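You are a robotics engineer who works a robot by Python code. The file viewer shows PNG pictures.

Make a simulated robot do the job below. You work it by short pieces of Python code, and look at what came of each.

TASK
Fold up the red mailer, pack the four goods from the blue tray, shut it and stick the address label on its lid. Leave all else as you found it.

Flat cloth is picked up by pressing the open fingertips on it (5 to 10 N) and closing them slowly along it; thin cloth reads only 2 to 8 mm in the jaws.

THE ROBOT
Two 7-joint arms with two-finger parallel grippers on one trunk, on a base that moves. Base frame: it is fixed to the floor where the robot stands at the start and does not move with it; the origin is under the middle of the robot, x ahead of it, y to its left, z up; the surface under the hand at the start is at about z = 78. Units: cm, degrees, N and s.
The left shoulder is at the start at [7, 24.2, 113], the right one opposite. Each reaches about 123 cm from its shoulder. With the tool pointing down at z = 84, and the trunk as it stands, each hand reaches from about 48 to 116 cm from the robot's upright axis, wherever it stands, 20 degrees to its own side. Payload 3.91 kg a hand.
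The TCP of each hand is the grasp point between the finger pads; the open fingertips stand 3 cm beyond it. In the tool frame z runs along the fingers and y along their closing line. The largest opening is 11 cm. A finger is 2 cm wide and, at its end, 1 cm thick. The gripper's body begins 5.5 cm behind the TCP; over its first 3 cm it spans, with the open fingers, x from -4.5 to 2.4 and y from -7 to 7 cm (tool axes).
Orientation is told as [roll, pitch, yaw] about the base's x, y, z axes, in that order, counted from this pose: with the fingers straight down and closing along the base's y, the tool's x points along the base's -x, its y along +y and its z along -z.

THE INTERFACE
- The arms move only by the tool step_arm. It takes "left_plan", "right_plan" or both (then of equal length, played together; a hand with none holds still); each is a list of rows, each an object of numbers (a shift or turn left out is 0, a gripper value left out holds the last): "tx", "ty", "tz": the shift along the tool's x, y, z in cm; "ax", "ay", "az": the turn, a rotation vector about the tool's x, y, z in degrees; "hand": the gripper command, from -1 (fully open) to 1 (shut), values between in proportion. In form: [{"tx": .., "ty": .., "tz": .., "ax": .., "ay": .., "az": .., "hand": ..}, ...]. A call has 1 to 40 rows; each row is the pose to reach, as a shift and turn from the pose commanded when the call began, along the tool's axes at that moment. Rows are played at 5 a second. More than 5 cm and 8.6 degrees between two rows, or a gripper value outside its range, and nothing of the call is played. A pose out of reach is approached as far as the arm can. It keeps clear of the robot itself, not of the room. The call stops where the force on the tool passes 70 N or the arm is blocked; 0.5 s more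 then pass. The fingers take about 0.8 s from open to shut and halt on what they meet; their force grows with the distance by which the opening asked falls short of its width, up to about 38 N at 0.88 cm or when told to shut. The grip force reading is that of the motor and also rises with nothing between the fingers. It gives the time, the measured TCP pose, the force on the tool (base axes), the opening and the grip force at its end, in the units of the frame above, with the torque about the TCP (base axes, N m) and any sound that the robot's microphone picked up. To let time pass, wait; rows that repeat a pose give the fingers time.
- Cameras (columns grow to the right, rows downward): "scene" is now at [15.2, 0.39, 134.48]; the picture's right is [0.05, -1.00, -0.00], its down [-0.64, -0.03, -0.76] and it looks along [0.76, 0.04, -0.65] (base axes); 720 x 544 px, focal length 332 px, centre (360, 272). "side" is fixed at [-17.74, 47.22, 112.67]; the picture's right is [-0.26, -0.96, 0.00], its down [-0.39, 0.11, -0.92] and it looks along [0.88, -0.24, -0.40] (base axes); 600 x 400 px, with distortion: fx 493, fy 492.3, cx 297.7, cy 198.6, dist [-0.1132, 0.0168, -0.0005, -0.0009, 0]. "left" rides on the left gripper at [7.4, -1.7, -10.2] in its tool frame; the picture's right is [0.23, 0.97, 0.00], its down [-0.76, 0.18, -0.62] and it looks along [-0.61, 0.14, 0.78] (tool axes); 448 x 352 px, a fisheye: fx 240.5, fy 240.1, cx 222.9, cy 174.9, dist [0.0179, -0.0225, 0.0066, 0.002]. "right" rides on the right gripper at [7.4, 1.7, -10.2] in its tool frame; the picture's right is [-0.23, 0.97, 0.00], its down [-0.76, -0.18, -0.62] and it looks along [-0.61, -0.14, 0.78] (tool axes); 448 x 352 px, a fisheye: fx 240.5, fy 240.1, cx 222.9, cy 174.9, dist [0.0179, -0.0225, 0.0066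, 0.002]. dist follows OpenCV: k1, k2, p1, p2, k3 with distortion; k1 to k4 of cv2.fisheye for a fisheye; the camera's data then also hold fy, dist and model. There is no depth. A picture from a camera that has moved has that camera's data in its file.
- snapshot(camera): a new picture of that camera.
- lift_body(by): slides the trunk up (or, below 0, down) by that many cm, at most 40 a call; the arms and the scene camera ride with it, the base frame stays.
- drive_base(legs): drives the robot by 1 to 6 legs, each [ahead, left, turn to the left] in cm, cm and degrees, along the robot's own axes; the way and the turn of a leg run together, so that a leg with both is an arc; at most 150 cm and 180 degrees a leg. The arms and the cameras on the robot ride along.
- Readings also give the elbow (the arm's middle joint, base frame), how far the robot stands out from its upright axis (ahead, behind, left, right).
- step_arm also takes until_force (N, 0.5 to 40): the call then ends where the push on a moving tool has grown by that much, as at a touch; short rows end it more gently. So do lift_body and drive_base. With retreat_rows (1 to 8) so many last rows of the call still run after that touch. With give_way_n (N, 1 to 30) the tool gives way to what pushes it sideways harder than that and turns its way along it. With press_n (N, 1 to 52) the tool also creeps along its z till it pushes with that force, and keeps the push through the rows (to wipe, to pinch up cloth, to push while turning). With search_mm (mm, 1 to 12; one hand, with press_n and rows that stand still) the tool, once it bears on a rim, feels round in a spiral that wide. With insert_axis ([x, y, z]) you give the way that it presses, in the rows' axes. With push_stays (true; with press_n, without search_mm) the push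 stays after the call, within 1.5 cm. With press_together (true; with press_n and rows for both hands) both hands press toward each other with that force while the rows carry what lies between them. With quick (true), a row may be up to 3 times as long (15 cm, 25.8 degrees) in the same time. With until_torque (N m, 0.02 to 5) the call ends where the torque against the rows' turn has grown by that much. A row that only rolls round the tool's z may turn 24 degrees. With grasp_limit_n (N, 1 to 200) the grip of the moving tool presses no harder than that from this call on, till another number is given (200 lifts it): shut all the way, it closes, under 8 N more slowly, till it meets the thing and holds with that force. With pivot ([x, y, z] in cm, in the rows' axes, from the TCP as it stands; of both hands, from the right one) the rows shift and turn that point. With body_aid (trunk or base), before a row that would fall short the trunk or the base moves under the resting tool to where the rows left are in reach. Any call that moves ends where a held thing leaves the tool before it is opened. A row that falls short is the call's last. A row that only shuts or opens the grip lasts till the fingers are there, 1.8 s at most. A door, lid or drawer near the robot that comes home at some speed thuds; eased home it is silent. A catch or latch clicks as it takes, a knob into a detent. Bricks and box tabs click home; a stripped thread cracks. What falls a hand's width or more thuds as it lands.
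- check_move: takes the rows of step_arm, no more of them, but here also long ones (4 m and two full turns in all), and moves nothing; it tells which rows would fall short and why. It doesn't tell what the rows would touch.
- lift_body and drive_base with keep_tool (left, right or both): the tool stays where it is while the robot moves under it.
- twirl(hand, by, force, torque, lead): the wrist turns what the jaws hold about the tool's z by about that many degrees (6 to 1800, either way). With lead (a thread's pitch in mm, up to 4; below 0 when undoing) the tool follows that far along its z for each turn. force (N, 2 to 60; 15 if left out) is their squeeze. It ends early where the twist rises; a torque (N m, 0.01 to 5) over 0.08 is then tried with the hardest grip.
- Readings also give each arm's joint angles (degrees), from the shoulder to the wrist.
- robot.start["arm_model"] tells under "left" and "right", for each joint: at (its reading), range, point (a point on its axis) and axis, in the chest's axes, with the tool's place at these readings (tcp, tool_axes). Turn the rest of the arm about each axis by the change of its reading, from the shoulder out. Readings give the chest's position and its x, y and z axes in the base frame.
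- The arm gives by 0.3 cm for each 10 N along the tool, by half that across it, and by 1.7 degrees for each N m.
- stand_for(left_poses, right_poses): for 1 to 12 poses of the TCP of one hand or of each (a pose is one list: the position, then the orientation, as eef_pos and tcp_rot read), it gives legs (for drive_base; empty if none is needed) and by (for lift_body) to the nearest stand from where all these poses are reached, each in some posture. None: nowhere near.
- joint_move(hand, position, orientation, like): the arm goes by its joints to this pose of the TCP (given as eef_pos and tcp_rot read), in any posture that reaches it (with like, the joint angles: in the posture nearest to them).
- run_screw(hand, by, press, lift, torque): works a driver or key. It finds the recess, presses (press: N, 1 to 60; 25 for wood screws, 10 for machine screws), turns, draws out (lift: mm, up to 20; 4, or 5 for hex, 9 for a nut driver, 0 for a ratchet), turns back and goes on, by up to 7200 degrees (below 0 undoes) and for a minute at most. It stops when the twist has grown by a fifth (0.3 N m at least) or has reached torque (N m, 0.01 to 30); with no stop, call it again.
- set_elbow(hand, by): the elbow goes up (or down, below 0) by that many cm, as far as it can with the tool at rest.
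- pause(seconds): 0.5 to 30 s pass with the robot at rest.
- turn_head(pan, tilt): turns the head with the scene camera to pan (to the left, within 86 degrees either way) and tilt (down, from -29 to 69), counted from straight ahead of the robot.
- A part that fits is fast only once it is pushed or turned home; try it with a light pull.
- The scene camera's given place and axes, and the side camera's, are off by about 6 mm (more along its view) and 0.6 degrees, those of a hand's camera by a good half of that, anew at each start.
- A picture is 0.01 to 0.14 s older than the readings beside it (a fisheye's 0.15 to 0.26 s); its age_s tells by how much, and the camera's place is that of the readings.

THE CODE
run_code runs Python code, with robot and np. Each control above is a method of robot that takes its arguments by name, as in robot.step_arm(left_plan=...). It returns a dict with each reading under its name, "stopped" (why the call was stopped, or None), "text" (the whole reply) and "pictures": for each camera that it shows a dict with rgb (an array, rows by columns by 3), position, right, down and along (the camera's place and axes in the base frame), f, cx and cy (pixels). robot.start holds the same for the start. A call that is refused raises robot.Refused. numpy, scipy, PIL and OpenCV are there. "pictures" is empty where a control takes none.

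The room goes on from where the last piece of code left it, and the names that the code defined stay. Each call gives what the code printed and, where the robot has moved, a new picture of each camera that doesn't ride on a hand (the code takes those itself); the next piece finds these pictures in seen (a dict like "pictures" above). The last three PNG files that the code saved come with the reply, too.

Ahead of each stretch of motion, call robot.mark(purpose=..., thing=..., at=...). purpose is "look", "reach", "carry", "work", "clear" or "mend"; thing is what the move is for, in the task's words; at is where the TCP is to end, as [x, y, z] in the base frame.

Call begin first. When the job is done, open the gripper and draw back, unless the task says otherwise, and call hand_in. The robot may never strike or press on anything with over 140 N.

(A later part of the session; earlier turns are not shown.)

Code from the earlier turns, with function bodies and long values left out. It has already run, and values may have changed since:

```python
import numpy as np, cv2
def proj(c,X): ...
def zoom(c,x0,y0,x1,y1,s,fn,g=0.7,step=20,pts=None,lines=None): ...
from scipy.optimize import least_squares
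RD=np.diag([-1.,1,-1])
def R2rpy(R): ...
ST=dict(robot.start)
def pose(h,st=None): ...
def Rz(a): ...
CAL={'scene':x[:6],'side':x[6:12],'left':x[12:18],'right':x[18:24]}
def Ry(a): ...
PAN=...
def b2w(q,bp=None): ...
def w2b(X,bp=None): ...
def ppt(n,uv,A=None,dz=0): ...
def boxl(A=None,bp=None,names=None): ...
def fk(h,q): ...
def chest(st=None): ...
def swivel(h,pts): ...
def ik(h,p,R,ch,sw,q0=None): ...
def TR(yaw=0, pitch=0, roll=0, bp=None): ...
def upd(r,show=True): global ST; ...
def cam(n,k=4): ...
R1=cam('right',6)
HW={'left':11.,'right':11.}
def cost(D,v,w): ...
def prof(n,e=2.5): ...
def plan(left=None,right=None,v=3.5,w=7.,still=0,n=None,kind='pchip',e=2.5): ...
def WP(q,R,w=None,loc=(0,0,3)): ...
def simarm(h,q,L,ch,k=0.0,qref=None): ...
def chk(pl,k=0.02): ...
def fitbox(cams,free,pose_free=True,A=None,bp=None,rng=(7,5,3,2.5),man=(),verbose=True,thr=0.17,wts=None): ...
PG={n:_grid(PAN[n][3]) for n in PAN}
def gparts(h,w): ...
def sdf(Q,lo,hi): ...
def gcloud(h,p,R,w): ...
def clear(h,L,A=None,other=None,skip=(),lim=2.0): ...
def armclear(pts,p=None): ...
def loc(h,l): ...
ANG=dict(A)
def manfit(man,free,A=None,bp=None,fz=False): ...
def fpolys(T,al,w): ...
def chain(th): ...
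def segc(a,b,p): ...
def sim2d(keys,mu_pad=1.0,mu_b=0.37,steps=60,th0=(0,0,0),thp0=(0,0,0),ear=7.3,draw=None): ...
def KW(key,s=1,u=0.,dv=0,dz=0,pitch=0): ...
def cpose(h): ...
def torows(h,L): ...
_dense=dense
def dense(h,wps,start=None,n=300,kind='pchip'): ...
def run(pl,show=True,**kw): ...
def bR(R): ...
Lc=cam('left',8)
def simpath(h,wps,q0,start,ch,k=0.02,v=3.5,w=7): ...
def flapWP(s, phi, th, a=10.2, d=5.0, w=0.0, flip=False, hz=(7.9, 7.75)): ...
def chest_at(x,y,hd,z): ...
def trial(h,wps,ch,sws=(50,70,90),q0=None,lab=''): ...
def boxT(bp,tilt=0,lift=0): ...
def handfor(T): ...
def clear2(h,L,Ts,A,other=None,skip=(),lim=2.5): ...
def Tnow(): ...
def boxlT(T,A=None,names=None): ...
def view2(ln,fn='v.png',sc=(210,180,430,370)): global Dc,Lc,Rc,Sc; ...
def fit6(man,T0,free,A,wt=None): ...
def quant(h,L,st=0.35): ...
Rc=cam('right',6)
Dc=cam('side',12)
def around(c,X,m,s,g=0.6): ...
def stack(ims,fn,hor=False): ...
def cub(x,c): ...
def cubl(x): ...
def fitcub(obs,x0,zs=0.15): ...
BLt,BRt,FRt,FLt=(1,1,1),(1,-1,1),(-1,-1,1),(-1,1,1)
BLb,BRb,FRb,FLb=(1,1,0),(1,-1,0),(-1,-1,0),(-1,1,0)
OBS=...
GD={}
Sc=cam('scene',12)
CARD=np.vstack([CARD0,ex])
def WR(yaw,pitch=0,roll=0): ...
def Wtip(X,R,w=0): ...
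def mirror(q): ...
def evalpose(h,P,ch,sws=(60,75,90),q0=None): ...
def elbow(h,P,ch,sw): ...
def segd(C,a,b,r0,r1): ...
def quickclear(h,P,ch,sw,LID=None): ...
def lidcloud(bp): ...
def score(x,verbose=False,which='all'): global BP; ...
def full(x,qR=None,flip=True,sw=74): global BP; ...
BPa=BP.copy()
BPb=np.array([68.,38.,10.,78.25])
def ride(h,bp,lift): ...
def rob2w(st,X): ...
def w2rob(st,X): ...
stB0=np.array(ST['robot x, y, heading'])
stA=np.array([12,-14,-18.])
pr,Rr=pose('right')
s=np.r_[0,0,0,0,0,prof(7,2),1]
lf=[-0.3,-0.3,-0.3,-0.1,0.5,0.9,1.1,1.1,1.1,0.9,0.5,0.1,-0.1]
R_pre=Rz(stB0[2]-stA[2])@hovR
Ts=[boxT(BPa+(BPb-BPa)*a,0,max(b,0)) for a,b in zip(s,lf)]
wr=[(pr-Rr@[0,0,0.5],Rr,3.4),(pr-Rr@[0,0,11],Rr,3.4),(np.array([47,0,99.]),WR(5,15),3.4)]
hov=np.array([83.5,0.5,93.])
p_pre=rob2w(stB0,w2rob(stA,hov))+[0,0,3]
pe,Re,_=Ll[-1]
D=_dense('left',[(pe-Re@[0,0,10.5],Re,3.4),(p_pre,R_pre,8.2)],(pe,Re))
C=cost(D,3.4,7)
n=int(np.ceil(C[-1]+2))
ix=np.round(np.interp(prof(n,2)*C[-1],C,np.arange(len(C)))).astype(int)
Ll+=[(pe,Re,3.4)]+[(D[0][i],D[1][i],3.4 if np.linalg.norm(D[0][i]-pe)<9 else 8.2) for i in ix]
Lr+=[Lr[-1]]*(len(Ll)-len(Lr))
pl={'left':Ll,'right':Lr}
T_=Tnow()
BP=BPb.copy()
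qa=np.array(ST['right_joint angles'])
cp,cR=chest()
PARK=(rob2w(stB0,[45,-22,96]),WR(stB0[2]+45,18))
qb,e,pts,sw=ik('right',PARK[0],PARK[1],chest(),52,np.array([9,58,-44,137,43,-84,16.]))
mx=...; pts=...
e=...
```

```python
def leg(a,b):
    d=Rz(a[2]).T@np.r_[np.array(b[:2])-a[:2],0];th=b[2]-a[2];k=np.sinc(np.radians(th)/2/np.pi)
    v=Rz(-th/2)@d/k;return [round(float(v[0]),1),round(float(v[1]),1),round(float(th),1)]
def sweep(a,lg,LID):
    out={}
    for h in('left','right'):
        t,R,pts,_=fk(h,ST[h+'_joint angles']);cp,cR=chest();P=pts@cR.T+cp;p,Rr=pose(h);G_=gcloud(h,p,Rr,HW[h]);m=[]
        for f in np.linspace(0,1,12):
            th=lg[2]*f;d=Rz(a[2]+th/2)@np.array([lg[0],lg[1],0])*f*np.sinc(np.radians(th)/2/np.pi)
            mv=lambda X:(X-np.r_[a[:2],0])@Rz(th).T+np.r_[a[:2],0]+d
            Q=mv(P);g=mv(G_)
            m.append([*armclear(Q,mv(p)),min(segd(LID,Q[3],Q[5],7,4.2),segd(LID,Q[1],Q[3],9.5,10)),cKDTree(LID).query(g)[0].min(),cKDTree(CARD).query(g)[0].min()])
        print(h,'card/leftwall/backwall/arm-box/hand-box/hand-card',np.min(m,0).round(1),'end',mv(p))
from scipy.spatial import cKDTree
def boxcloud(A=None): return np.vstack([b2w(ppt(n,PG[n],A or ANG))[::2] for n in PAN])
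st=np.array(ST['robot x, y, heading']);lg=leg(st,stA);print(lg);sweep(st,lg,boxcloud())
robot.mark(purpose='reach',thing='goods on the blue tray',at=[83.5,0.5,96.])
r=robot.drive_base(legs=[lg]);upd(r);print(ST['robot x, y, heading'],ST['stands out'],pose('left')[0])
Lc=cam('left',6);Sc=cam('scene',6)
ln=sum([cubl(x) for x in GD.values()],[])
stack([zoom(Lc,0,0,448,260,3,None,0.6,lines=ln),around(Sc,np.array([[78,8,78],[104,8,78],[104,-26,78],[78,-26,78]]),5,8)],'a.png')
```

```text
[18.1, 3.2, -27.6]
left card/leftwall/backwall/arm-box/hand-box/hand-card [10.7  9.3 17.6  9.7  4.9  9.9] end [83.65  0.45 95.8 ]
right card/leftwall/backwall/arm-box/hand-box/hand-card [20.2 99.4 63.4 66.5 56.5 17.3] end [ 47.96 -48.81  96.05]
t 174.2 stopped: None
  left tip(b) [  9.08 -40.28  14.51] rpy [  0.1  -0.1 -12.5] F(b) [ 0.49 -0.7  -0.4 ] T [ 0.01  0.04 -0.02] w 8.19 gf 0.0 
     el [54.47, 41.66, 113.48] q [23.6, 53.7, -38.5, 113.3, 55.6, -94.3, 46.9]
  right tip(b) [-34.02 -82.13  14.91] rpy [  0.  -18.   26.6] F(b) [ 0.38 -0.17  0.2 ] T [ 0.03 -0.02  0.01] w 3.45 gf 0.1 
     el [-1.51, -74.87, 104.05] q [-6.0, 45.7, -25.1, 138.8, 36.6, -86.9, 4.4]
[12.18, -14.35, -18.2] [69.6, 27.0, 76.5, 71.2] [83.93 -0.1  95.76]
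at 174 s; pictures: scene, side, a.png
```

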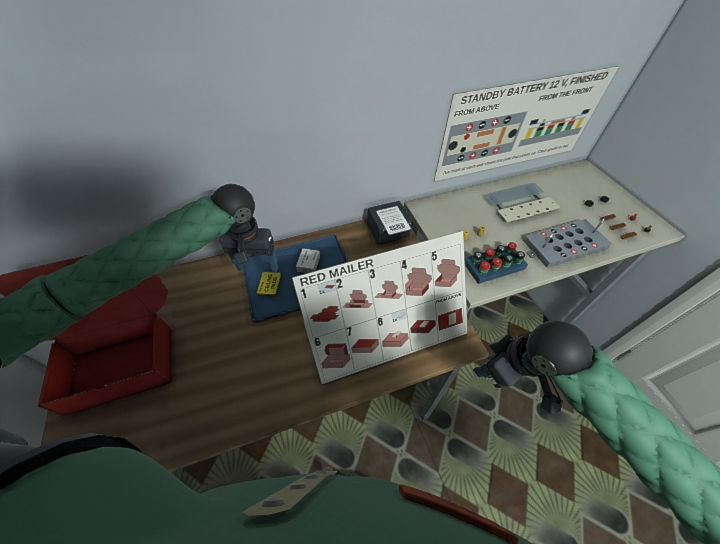

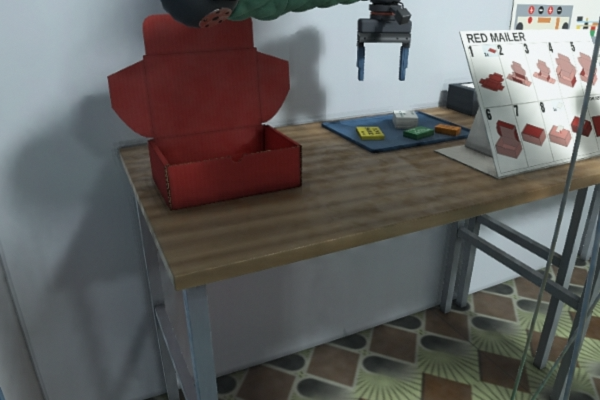

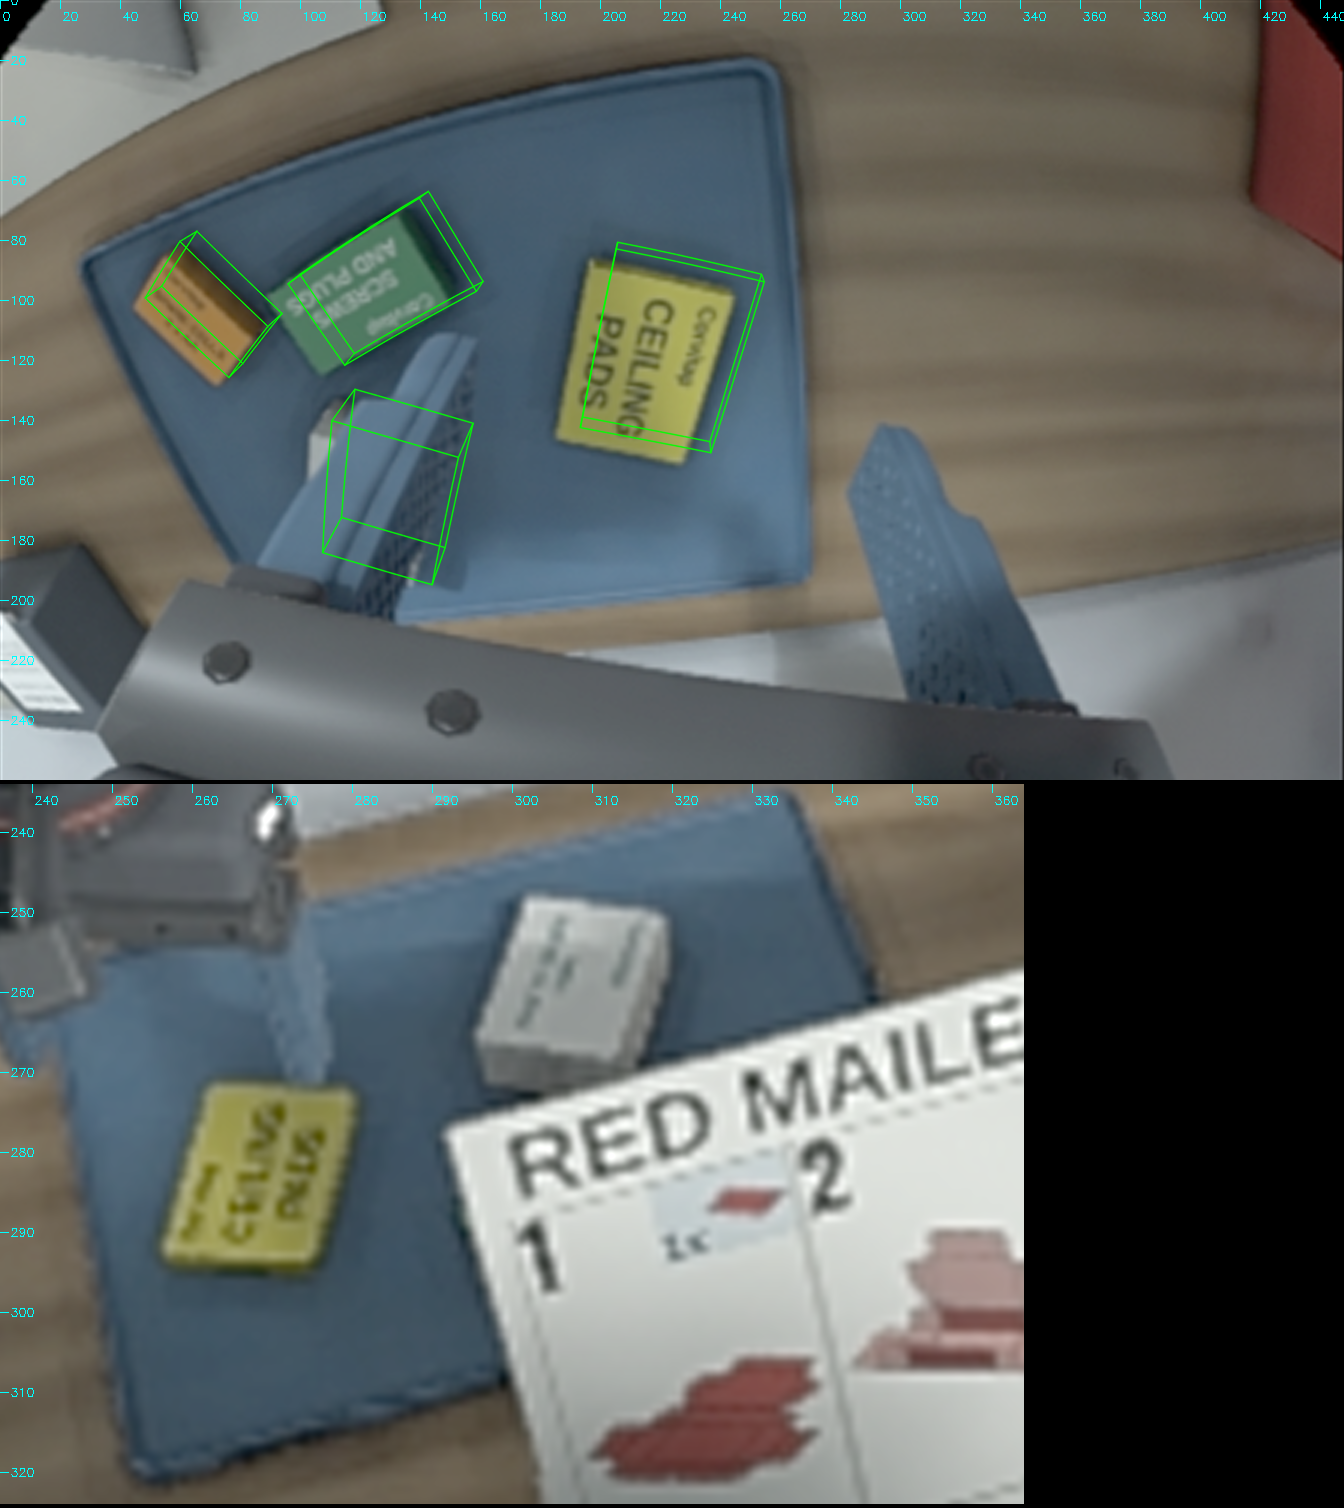

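```python
Lc=cam('left',10);Sc=cam('scene',10);Dc=cam('side',6);L2=Lc;S2=Sc
stack([zoom(Lc,30,50,270,170,6,None,0.6,step=10),zoom(Sc,240,235,340,305,10,None,0.6,lines=ln,step=10)],'a.png')
stack([zoom(Sc,20,260,200,420,6,None,0.6,lines=boxl(ANG),step=10)],'b.png')
stack([zoom(Dc,340,0,430,100,8,None,0.6,pts=np.array([pose('left')[0]+pose('left')[1]@[a,b,3] for a in(-1,1) for b in(-4.1,4.1,-5.1,5.1)]),step=10)],'c.png')
print(CAL)
```

```text
{'scene': array([ 0.16,  0.37,  0.46, -0.32,  0.34, -0.05]), 'side': array([-0.07,  0.35, -1.03, -0.28, -0.01,  0.27]), 'left': array([-0.16, -0.14,  0.34,  0.06,  0.03, -0.07]), 'right': array([-0.07, -0.09,  0.83, -0.04,  0.03, -0.02])}
at 174 s; pictures: a.png, b.png, c.png
```

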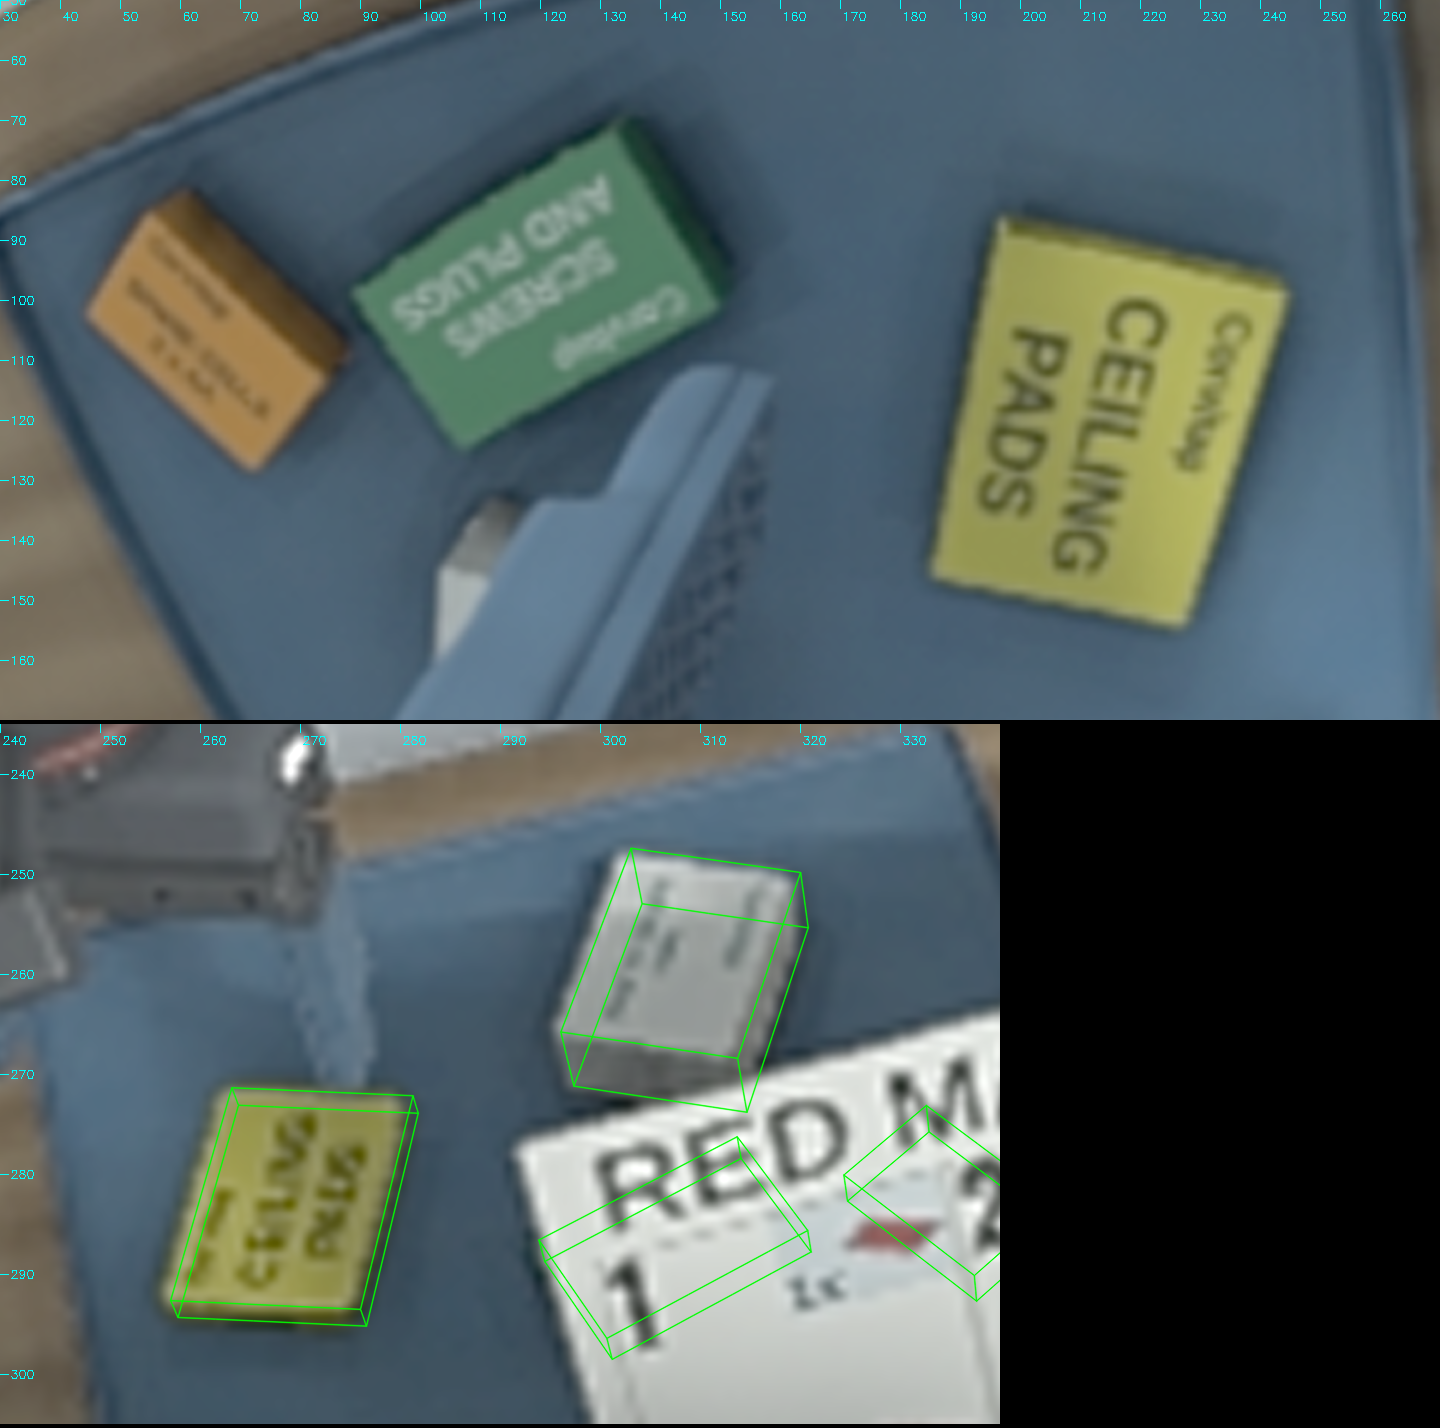

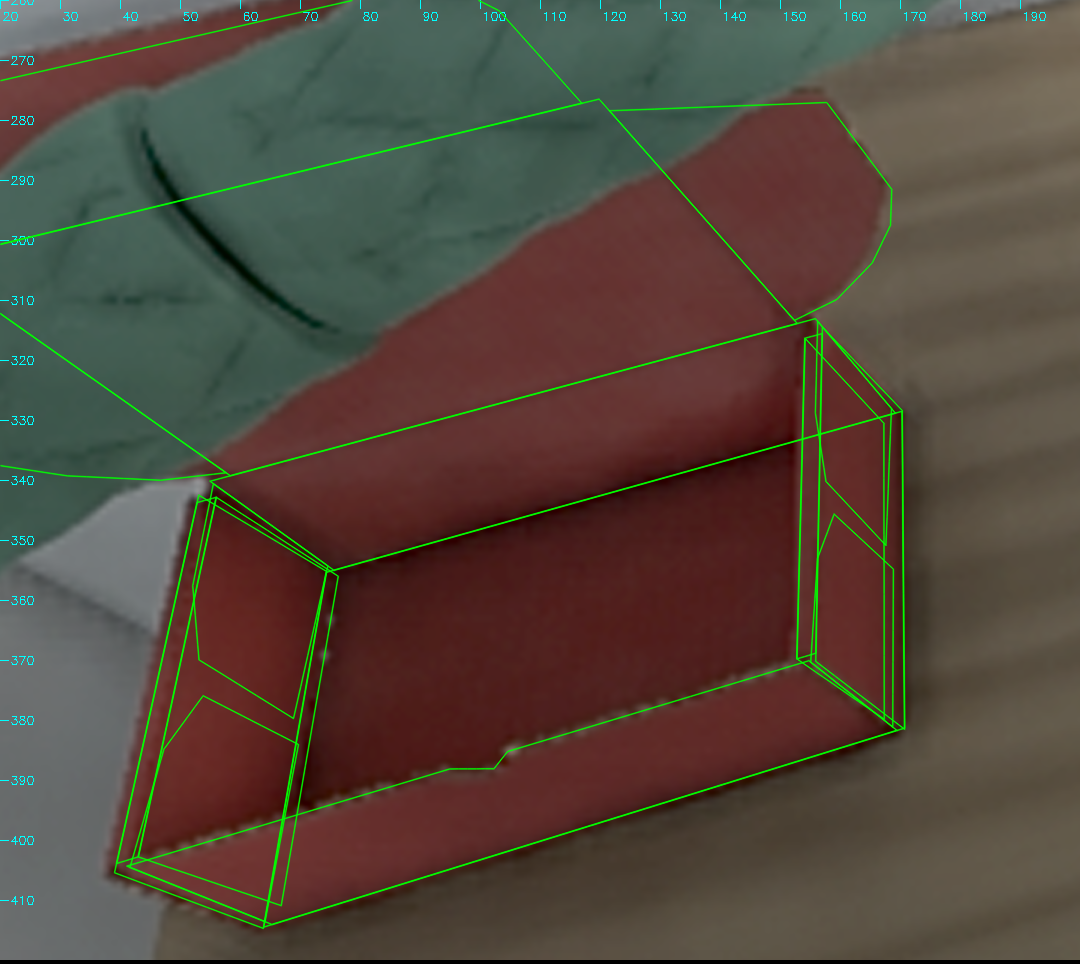

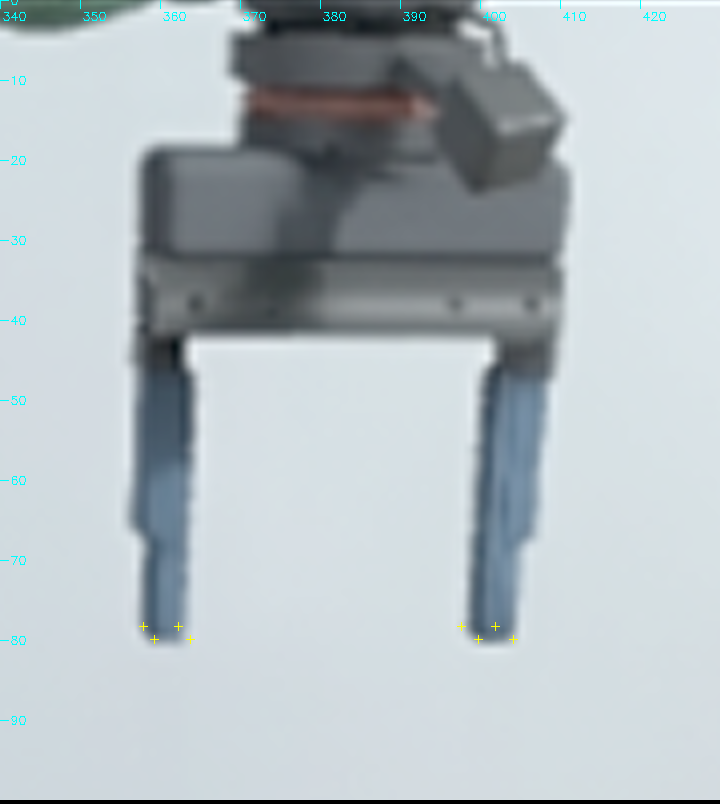

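```python
p,R=pose('left');print(p,R2rpy(R));print(R.T@(Lc['position']-p),R.T@Lc['along'],R.T@Lc['right'])
raw=robot.snapshot(camera='left');rc=raw['pictures']['left'];print({k:v for k,v in rc.items() if k!='rgb'});print(raw['text'][:600])
pts=np.array([[76.39,4.31,78.8],[100.41,8.53,78.9],b2w((-7.95,-12.2,-0.2)),b2w((7.95,-12.2,-0.2)),[110.72,-34.82,78],[100.29,-36.47,78],[75.24,-18.33,78.2],[73.96,-9.4,78.2]]+[p+R@[a,b,3] for a in(-1,1) for b in(-4.1,4.1,-5.1,5.1)])
zoom(Lc,0,0,448,260,3.6,'a.png',0.6,pts=pts,lines=boxl(ANG))
```

```text
[83.93 -0.1  95.76] [  0.1  -0.1 -12.5]
[ 7.25 -1.74 -9.85] [-0.61  0.14  0.78] [0.23 0.97 0.  ]
{'position': array([ 76.35,  -0.08, 105.94]), 'right': array([-0.01,  1.  ,  0.  ]), 'down': array([0.78, 0.01, 0.62]), 'along': array([ 0.62,  0.01, -0.78]), 'f': 240.5, 'cx': 222.9, 'cy': 174.9, 'fy': 240.1, 'dist': array([ 0.02, -0.02,  0.01,  0.  ]), 'model': 'fisheye', 'age_s': 0.204}
taken
at 174 s; pictures: a.png
```

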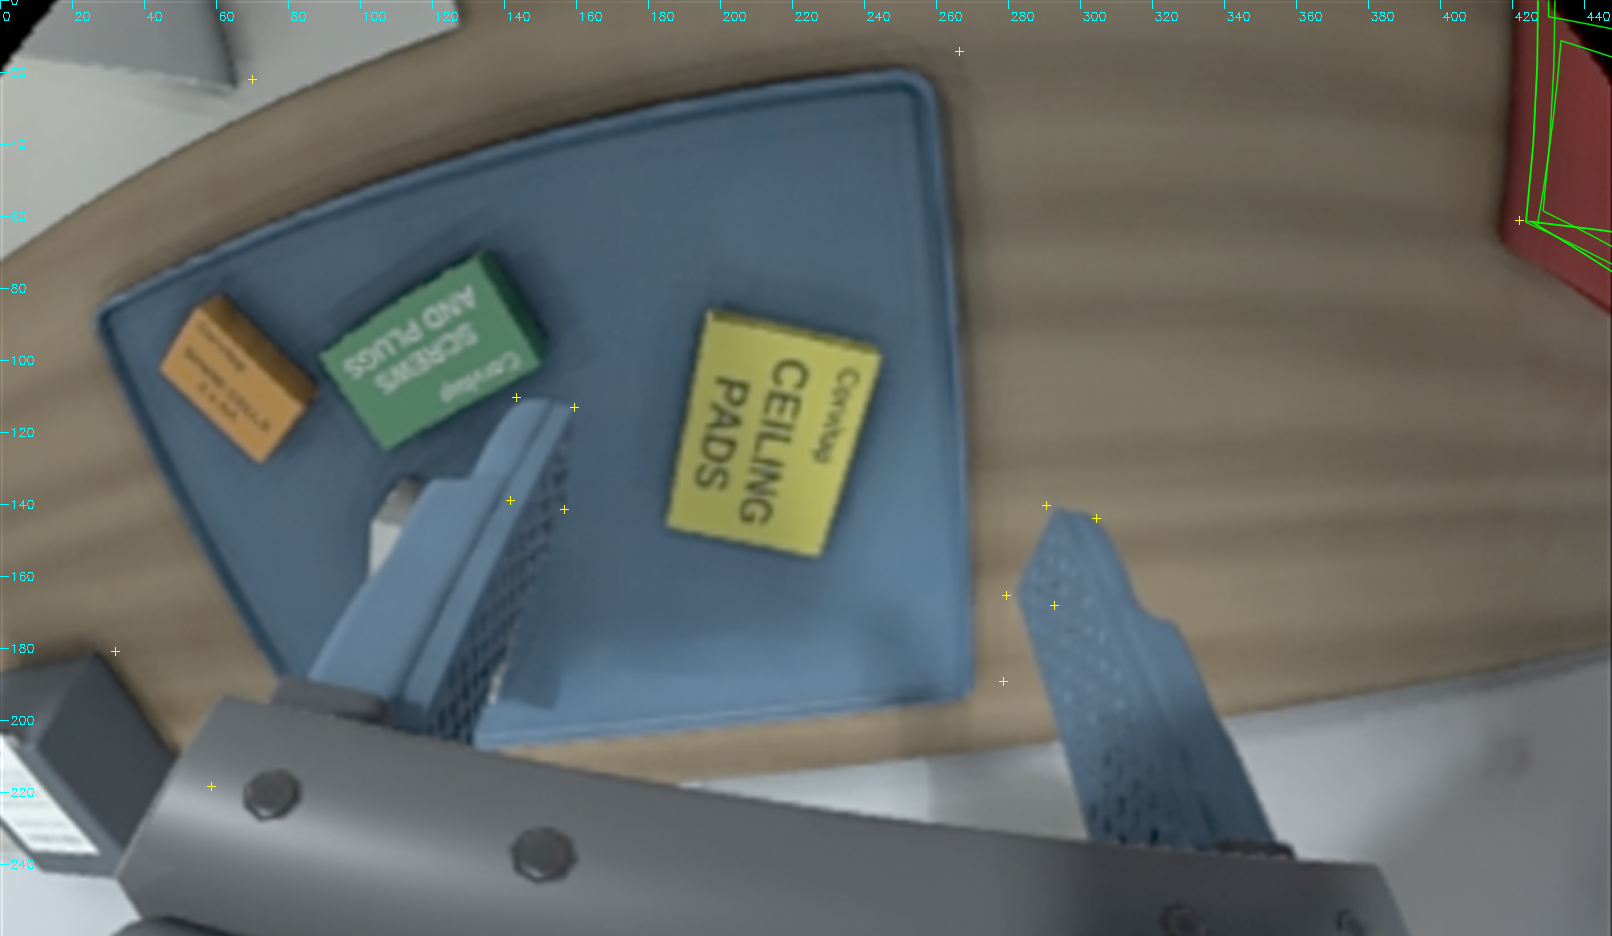

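```python
OL={'yellow':[(FRt,(196.5,88.5)),(FLt,(245,98.5)),(BLt,(227.3,154.7)),(BRt,(185,146)),(FRb,(197,86)),(FLb,(244,96))],
'green':[(FLt,(150.5,101)),(FRt,(132,71.5)),(BRt,(88.3,98.3)),(BLt,(107,125)),(FRb,(135.5,68.5)),(FLb,(153,96))],
'orange':[(BLt,(83.5,112.5)),(BRt,(72,128.7)),(FRt,(44,102)),(FLt,(54.5,85.5)),(BLb,(88.5,108)),(FLb,(61.5,81.3))],'white':[(FRt,(103,144.7)),(FRb,(111.5,133))]}
OBS['yellow']+=[(S2,BLt,(262,271.2)),(S2,BRt,(280.7,272)),(S2,FRt,(275.7,293.2)),(S2,FLt,(256,292.3))]
OBS['white']+=[(S2,BLt,(301.7,247.7)),(S2,BRt,(318.7,250)),(S2,FRt,(313,268.3)),(S2,FLt,(295.3,265.5))]
def movecam(c,d):
    Q=Rz(d[2]);return {**c,'position':c['position']+[d[0],d[1],0],'right':Q@c['right'],'down':Q@c['down'],'along':Q@c['along']}
ks=list(GD)
def res(x):
    c=movecam(L2,x[:3]);r=[]
    for i,k in enumerate(ks):
        g=np.r_[x[4+6*i:10+6*i],x[3]]
        r+=[(proj(cc,cub(g,kk))[0]-px)*(0.5 if cc is R1 else 1) for cc,kk,px in OBS[k]]+[proj(c,cub(g,kk))[0]-px for kk,px in OL[k]]
    return np.concatenate(r)
s=least_squares(res,np.r_[0,0,0,78.4,np.concatenate([GD[k][:6] for k in ks])],loss='soft_l1');print(s.x[:4],np.sqrt(np.mean(s.fun**2)))
for i,k in enumerate(ks): GD[k]=np.r_[s.x[4+6*i:10+6*i],s.x[3]];print(k,GD[k])
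```

```text
[-0.66  0.97  0.8  78.36] 0.4286841446778765
yellow [ 88.8   -0.11 -12.2    7.99   5.68   0.95  78.36]
white [ 95.01 -12.64 -19.22   7.52   5.68   2.96  78.36]
green [ 85.23 -11.51 -64.68   6.97   4.18   1.28  78.36]
orange [ 85.51 -19.87  39.35   5.55   3.4    1.51  78.36]
at 174 s; pictures: none, as the robot has not moved
```

```python
def chk2(pl,LID=None,k=0.02,ask=True):
    LID=boxcloud() if LID is None else LID
    if ask: r=robot.check_move(**{h+'_plan':torows(h,L) for h,L in pl.items()});print({h:len(L) for h,L in pl.items()},r['text'])
    for h,L in pl.items():
        o=simarm(h,ST[h+'_joint angles'],L,chest(),k)
        m=np.min([[*armclear(x[1],l[0]),min(segd(LID,x[1][3],x[1][5],7,4.2),segd(LID,x[1][1],x[1][3],9.5,10))] for x,l in zip(o,L)],0)
        print('  ',h,'arm card/leftwall/backwall/box',m.round(1),'q',np.round(o[-1][0]),'sw',swivel(h,fk(h,o[-1][0])[2]).round())
def cubcloud(x): return np.array([cub(x,(a,b,c)) for a in np.linspace(-1,1,9) for b in np.linspace(-1,1,7) for c in(0,.5,1)])
def goodsclear(h,L,names,lim=1.5):
    best={}
    for i,(p,R,w) in enumerate(L):
        for n in names:
            Q=(cubcloud(GD[n])-p)@R;d=min(sdf(Q,*b).min() for bs in gparts(h,w).values() for b in bs)
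            if d<best.get(n,(lim,))[0]: best[n]=(round(float(d),2),i)
    print('   goods near',best)
GR={'yellow':(GD['yellow'][2],5.68),'white':(GD['white'][2],5.68),'green':(GD['green'][2]+90,6.97),'orange':(GD['orange'][2]-90,5.55)}
def gpose(n,z,w): return Wtip((GD[n][0],GD[n][1],z),WR(GR[n][0]),w)
pl=plan(left=[gpose('yellow',84,8.2),gpose('yellow',78.5,8.2)],v=2.8,e=2.5)
pl['left']=[(p,R,8.2) for p,R,w in pl['left']]+[gpose('yellow',78.5,0)]
chk2(pl);goodsclear('left',pl['left'][:-1],GD)
robot.mark(purpose='reach',thing='yellow box of ceiling pads',at=[round(float(x),1) for x in pl['left'][-1][0]])
r=run(pl,grasp_limit_n=14)
Lc=cam('left',4);zoom(Lc,0,0,448,260,2.5,'a.png',0.6,lines=sum([cubl(x) for x in GD.values()],[]))
```

```text
{'left': 10} every row is in reach
   left arm card/leftwall/backwall/box [11.  32.2 12.3  5. ] q [ 23.  46. -42.  95.  49. -84.  38.] sw 65.0
   goods near {'yellow': (1.26, 7)}
t 178.8 stopped: None
  left tip(b) [ 13.7  -40.94   0.09] rpy [  0.    0.2 -12.2] F(b) [ 0.48  0.42 -0.9 ] T [ 0.02 -0.03  0.02] w 5.47 gf 11.3 
     el [54.88, 36.62, 108.39] q [22.7, 46.4, -42.3, 95.7, 49.2, -84.2, 38.6]
  right tip(b) [-34.25 -82.05  15.02] rpy [ -0.1 -18.   26.6] F(b) [ 0.14 -0.33  0.7 ] T [-0.01 -0.02  0.01] w 3.45 gf 0.0 
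     el [-1.18, -74.86, 104.41] q [-5.7, 45.6, -25.2, 138.5, 36.8, -87.0, 4.3]
  >> left joints allow a turn about the tool's z of: [220.0, -190.0]
   left err(b) [-0.16  0.2  -0.16] swivel 66 clear [14.1  36.07 12.66] chest z 143.19
at 179 s; pictures: scene, side, a.png
```

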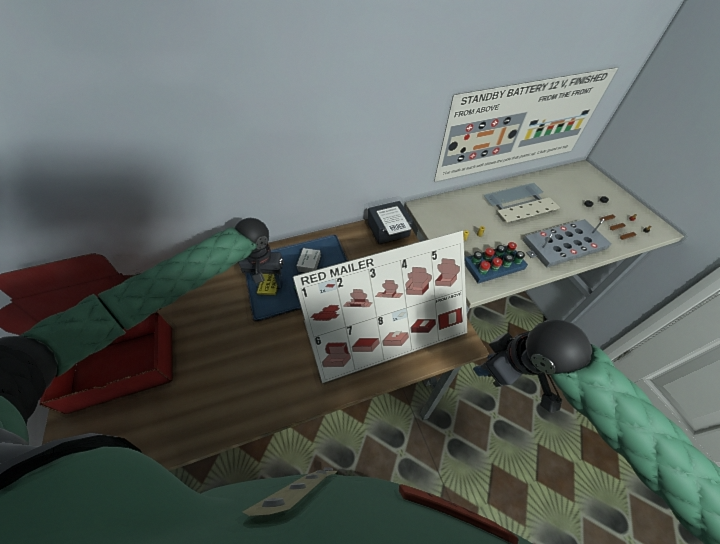

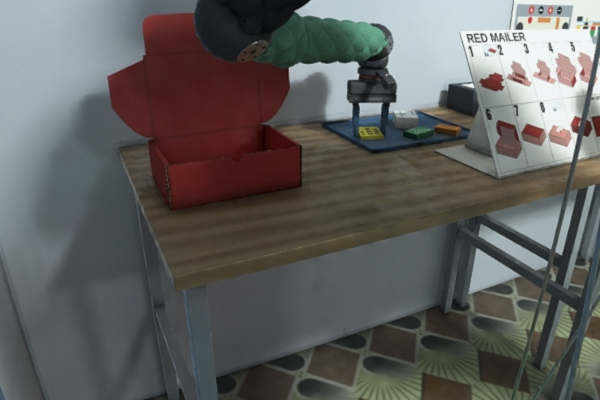

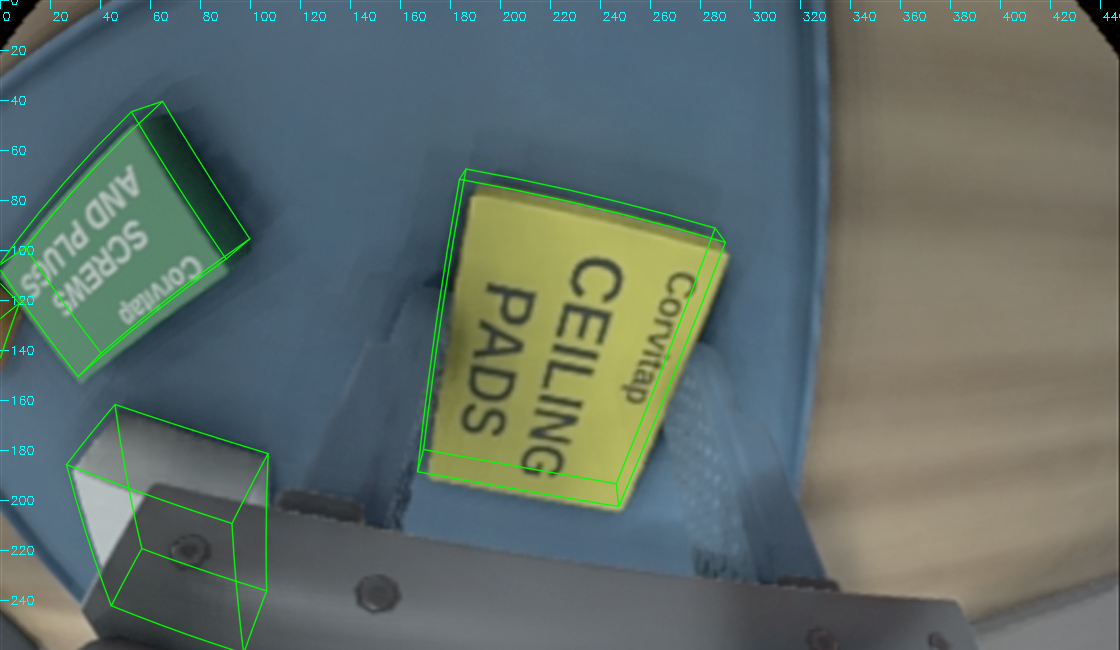

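```python
def carry(n,u,v,z=0.2,wopen=None):
    p,R=pose('left');t=p+R@[0,0,3];y0=R2rpy(R)[2];y1=BP[2];q0=w2b(t)
    ya=lambda f:y0+(y1-y0)*f
    wps=[Wtip(t+[0,0,3.5],R,0),Wtip(b2w(((q0[0]*0.55+0.45*1.0),-35,10)),WR(ya(0.4)),0),Wtip(b2w((min(u,0.5),-17,12)),WR(ya(0.9)),0),WP((min(u,1.5),v-1.5,10.5),TR(0),0),WP((u,v,5),TR(0),0),WP((u,v,z),TR(0),0)]
    L=plan(left=wps,v=4.2,w=7.5,e=2.5)['left'];L=[(a,b,0) for a,b,c in L]
    return {'left':L+[(L[-1][0],L[-1][1],wopen)]}
def heldclear(h,L,x):
    p,R=pose(h);C=(cubcloud(x)-p)@R;B=cKDTree(np.vstack([b2w(ppt(n,PG[n],ANG)) for n in PAN if n!='base']+[CARD]))
    print('   held thing clear',round(min(B.query(C@l[1].T+l[0])[0].min() for l in L),2))
pl=carry('yellow',2.35,4.6,0.2,6.9)
chk2(pl);clear('left',pl['left'][:-1]+[pl['left'][-1]],lim=2.0);heldclear('left',pl['left'],GD['yellow'])
```

```text
{'left': 20} every row is in reach
   left arm card/leftwall/backwall/box [13.4 14.  12.5  2.9] q [-17.  92. -39. 103.  75. -35.  48.] sw 136.0
left 20 near: {('low', 'z'): (0.2, 18), ('body', 'lid'): (1.73, 19), ('body', 'dl'): (1.77, 19), ('f+', 'base'): (0.2, 18), ('f-', 'base'): (0.2, 18), ('wrist', 'lid'): (1.88, 19), ('body', 'gl'): (1.21, 18), ('body', 'il'): (1.21, 18), ('body', 'B'): (1.93, 19), ('body', 'bel'): (1.57, 19), ('body', 'ol'): (1.73, 18), ('f+', 'gl'): (1.8, 19), ('f+', 'il'): (1.8, 19)}
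   held thing clear 1.34
at 179 s; pictures: scene, side
```

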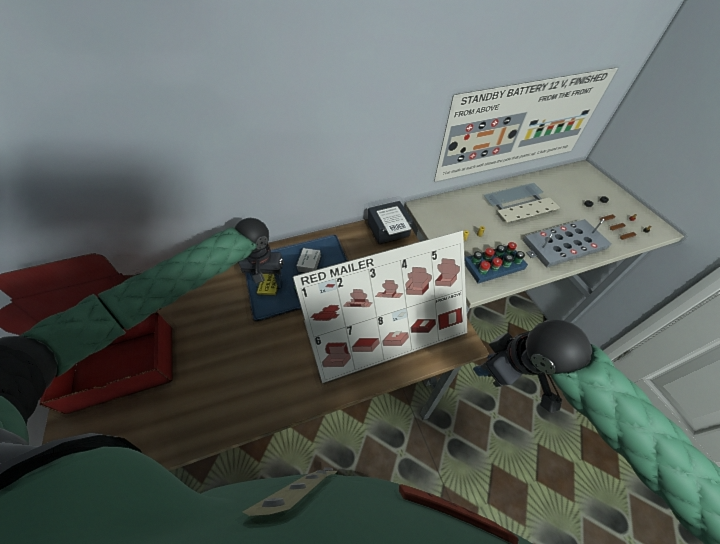

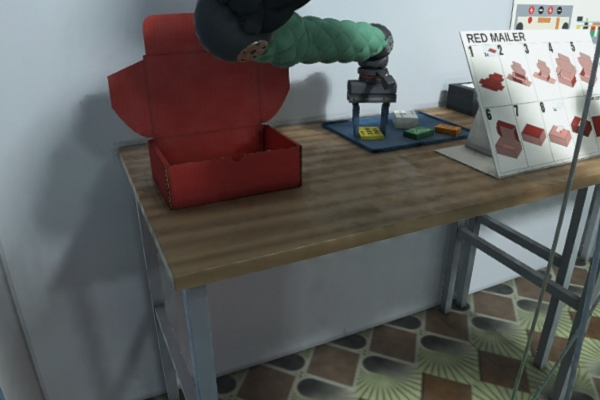

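```python
robot.mark(purpose='carry',thing='yellow box of ceiling pads',at=[round(float(x),1) for x in pl['left'][-1][0]])
r=run(pl)
Lc=cam('left',4);zoom(Lc,0,0,448,260,2.5,'a.png',0.6,lines=boxl(ANG,names=['base','F','B','il','ir']))
```

```text
t 184.1 stopped: None
  left tip(b) [2.52 4.46 0.18] rpy [-0.3 -0.3 10. ] F(b) [-0.55  0.91  0.8 ] T [-0.01 -0.01  0.  ] w 6.86 gf 0.1 
     el [45.93, 57.31, 142.81] q [-16.9, 93.0, -40.4, 103.5, 74.1, -33.5, 49.8]
  right tip(b) [-34.05 -81.94  14.95] rpy [ -0.1 -18.   26.6] F(b) [-1.38 -0.37  0.1 ] T [0.01 0.04 0.04] w 3.45 gf 0.0 
     el [-0.88, -75.05, 104.38] q [-5.7, 45.6, -25.1, 138.2, 37.1, -86.8, 4.1]
  >> left joints allow a turn about the tool's z of: [220.0, -120.0]
   left err(b) [ 0.15 -0.13 -0.02] swivel 137 clear [47.57 13.58 23.83] chest z 143.22
at 184 s; pictures: scene, side, a.png
```

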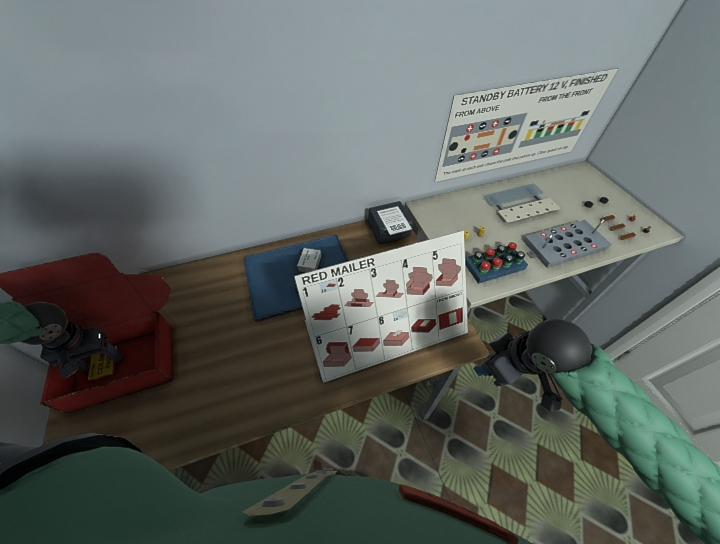

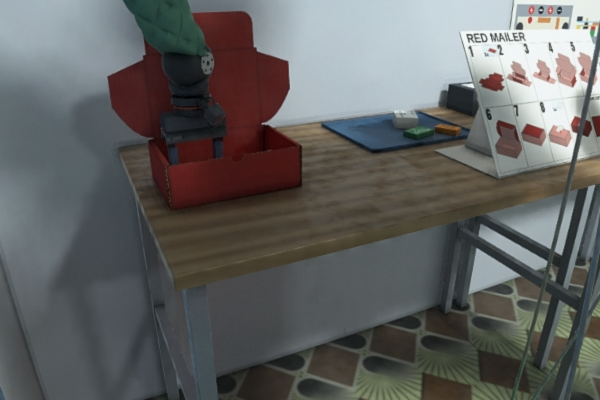

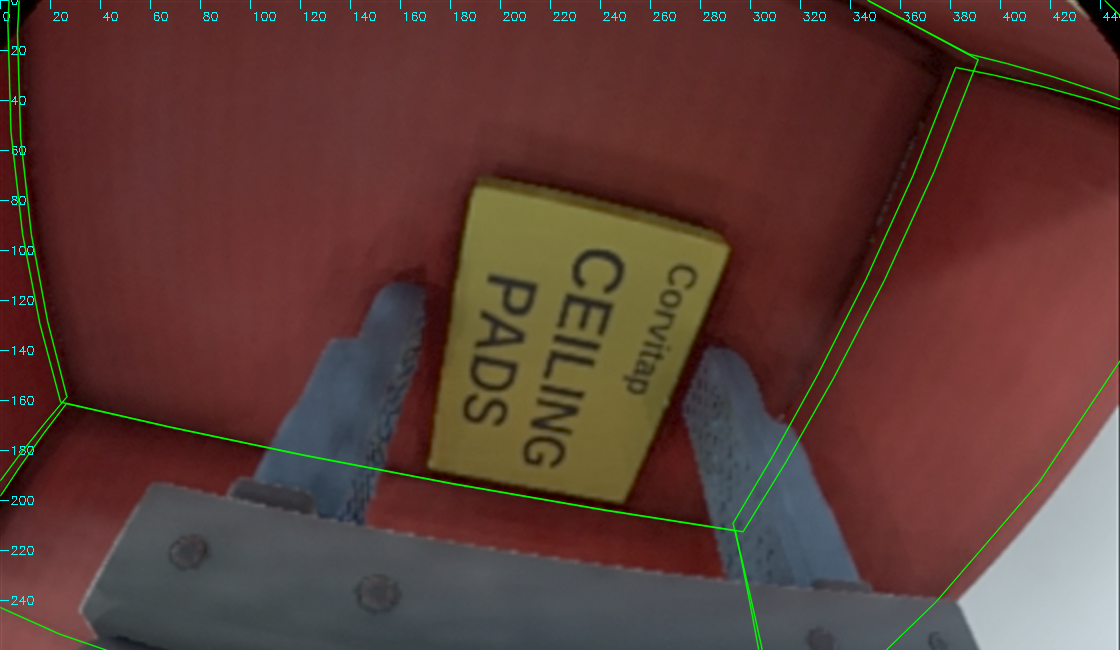

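```python
def reach(n,z,wo,via=(1,-24,12)):
    p,R=pose('left');q=loc('left',(0,0,3));y0=R2rpy(R)[2];y1=GR[n][0];w0=HW['left'];ya=lambda f:y0+(y1-y0)*f
    g=np.array([GD[n][0],GD[n][1]]);mid=b2w(via);m2=np.r_[0.3*mid[:2]+0.7*g,89.]
    wps=[WP((q[0],q[1],4.5),TR(0),w0),WP((min(q[0],1.5),q[1]-1.5,10),TR(0),w0),Wtip(mid,WR(ya(0.35)),wo),Wtip(m2,WR(ya(0.85)),wo),gpose(n,83.5,wo),gpose(n,z,wo)]
    L=plan(left=wps,v=4.5,w=7.8,e=2.5)['left'];L=[(a,b,w0 if w2b(a)[2]<12 and w2b(a)[1]>-13 else wo) for a,b,c in L]
    return {'left':L+[(L[-1][0],L[-1][1],0)]}
pl=reach('white',78.9,8.2)
chk2(pl);clear('left',pl['left'],lim=2.0);goodsclear('left',pl['left'][:-1],['white','green','orange'])
```

```text
{'left': 22} every row is in reach
   left arm card/leftwall/backwall/box [11.3 13.6  8.4  2.8] q [ 33.  32. -46.  82.  45. -88.  31.] sw 55.0
left 22 near: {('f+', 'base'): (1.01, 0), ('f-', 'base'): (1.04, 0), ('body', 'lid'): (1.64, 0), ('wrist', 'lid'): (1.84, 0), ('body', 'dl'): (1.71, 0), ('f+', 'gl'): (1.91, 0), ('body', 'gl'): (1.95, 0), ('f+', 'il'): (1.91, 0), ('body', 'il'): (1.95, 0), ('low', 'z'): (0.65, 20), ('wrist', 'T'): (1.95, 1)}
   goods near {'white': (1.26, 19)}
at 184 s; pictures: scene, side
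```

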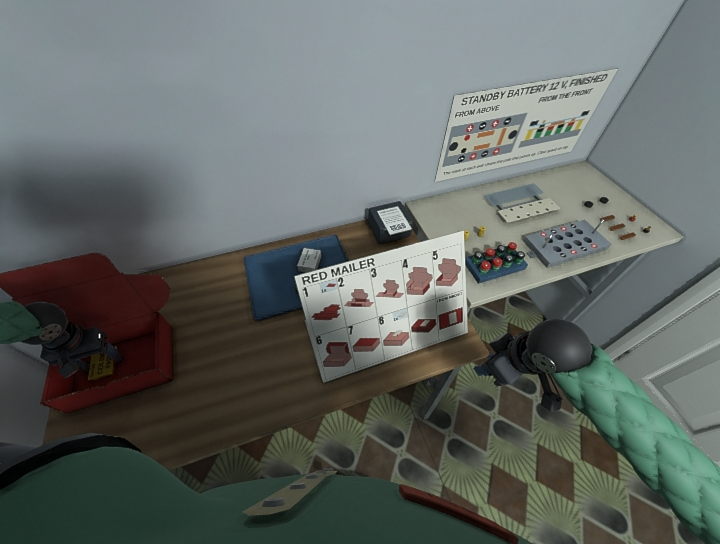

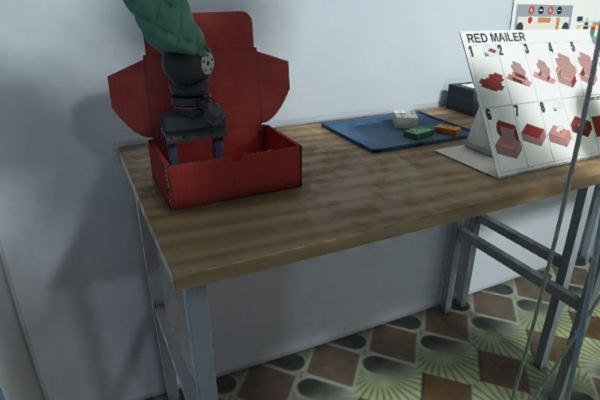

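```python
plo=reach('orange',78.6,7.6)
chk2(plo,ask=False);clear('left',plo['left'],lim=1.6);goodsclear('left',plo['left'][:-1],['white','green','orange'],2.5)
o=simarm('left',ST['left_joint angles'],plo['left'],chest(),0.02)
print([(round(swivel('left',fk('left',x[0])[2])),round(armclear(x[1],l[0])[0],1)) for x,l in zip(o,plo['left'])])
plg=reach('green',78.55,8.8)
chk2(plg,ask=False);clear('left',plg['left'],lim=5);goodsclear('left',plg['left'][:-1],['white','green','orange'],2.5)
```

```text
left arm card/leftwall/backwall/box [ 3.5 13.6 19.1  2.8] q [ 32.  31. -52.  91.  43. -89.  11.] sw 55.0
left 22 near: {('f+', 'base'): (1.03, 0), ('f-', 'base'): (1.06, 0), ('low', 'z'): (0.35, 20)}
   goods near {'orange': (1.03, 20), 'white': (2.27, 20), 'green': (2.07, 19)}
[(136, np.float64(47.6)), (138, np.float64(47.7)), (142, np.float64(46.8)), (140, np.float64(43.6)), (134, np.float64(39.3)), (126, np.float64(35.0)), (117, np.float64(30.7)), (106, np.float64(26.5)), (95, np.float64(22.3)), (86, np.float64(18.1)), (79, np.float64(14.2)), (73, np.float64(10.7)), (69, np.float64(7.7)), (65, np.float64(5.7)), (62, np.float64(5.1)), (59, np.float64(5.7)), (57, np.float64(6.0)), (56, np.float64(4.6)), (55, np.float64(3.5)), (55, np.float64(3.5)), (55, np.float64(3.6)), (55, np.float64(3.6))]
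   left arm card/leftwall/backwall/box [ 6.7 13.6 17.9  2.8] q [ 23.  35. -41.  96.  41. -91.  80.] sw 52.0
left 20 near: {('f+', 'base'): (1.04, 0), ('f-', 'base'): (1.07, 0), ('f+', 'B'): (4.45, 0), ('f-', 'B'): (4.45, 0), ('body', 'B'): (2.38, 0), ('body', 'lid'): (1.65, 0), ('wrist', 'lid'): (1.84, 0), ('wrist', 'T'): (1.95, 1), ('f+', 'fel'): (2.95, 0), ('body', 'fel'): (3.76, 0), ('f+', 'bel'): (2.2, 0), ('body', 'bel'): (2.31, 0), ('body', 'dl'): (1.71, 0), ('wrist', 'dl'): (2.34, 0), ('f+', 'ol'): (2.62, 0), ('body', 'ol'): (2.37, 0), ('f+', 'gl'): (1.92, 0), ('body', 'gl'): (1.98, 0), ('f+', 'il'): (1.92, 0), ('body', 'il'): (1.98, 0), ('low', 'z'): (0.3, 18), ('f+', 'lid'): (4.99, 1), ('f-', 'lid'): (4.99, 1), ('body', 'T'): (2.95, 2), ('f-', 'ber'): (4.37, 5), ('body', 'dr'): (3.79, 5), ('f-', 'or'): (3.78, 5), ('f-', 'gr'): (3.78, 5), ('f-', 'ir'): (3.87, 5), ('f+', 'ber'): (4.87, 7), ('f+', 'or'): (4.15, 7), ('f+', 'gr'): (4.15, 7), ('f+', 'ir'): (4.15, 7), ('cam', 'card'): (2.8, 13)}
   goods near {'orange': (0.04, 17), 'green': (0.92, 18)}
at 184 s; pictures: none, as the robot has not moved
```

```python
plo=reach('orange',78.55,7.6);chk2(plo)
robot.mark(purpose='reach',thing='orange box of spare cells',at=[round(float(x),1) for x in plo['left'][-1][0]])
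r=run(plo)
Lc=cam('left',4);zoom(Lc,0,0,448,260,2.5,'a.png',0.6,lines=sum([cubl(GD[k]) for k in('green','orange','white')],[]))
```

```text
{'left': 22} every row is in reach
   left arm card/leftwall/backwall/box [ 3.5 13.6 19.1  2.8] q [ 32.  31. -52.  91.  43. -89.  11.] sw 55.0
t 190.8 stopped: None
  left tip(b) [  7.08 -60.28   0.67] rpy [ -0.7   0.3 -50.6] F(b) [-1.25 -1.3   9.9 ] T [-0.13  0.4   0.07] w 5.54 gf 11.3 
     el [59.74, 22.95, 103.86] q [31.2, 31.9, -51.8, 92.9, 43.9, -90.0, 11.4]
  right tip(b) [-34.15 -82.13  14.87] rpy [  0.  -17.9  26.6] F(b) [ 0.89 -0.16  0.4 ] T [-0.02  0.   -0.03] w 3.45 gf 0.1 
     el [-1.03, -75.2, 104.13] q [-5.7, 45.5, -25.2, 138.5, 36.8, -87.0, 4.3]
  >> left joints allow a turn about the tool's z of: [200.0, -200.0]
   left err(b) [-0.07 -0.25  0.37] swivel 55 clear [ 3.29 50.2  19.26] chest z 143.22
at 191 s; pictures: scene, side, a.png
```

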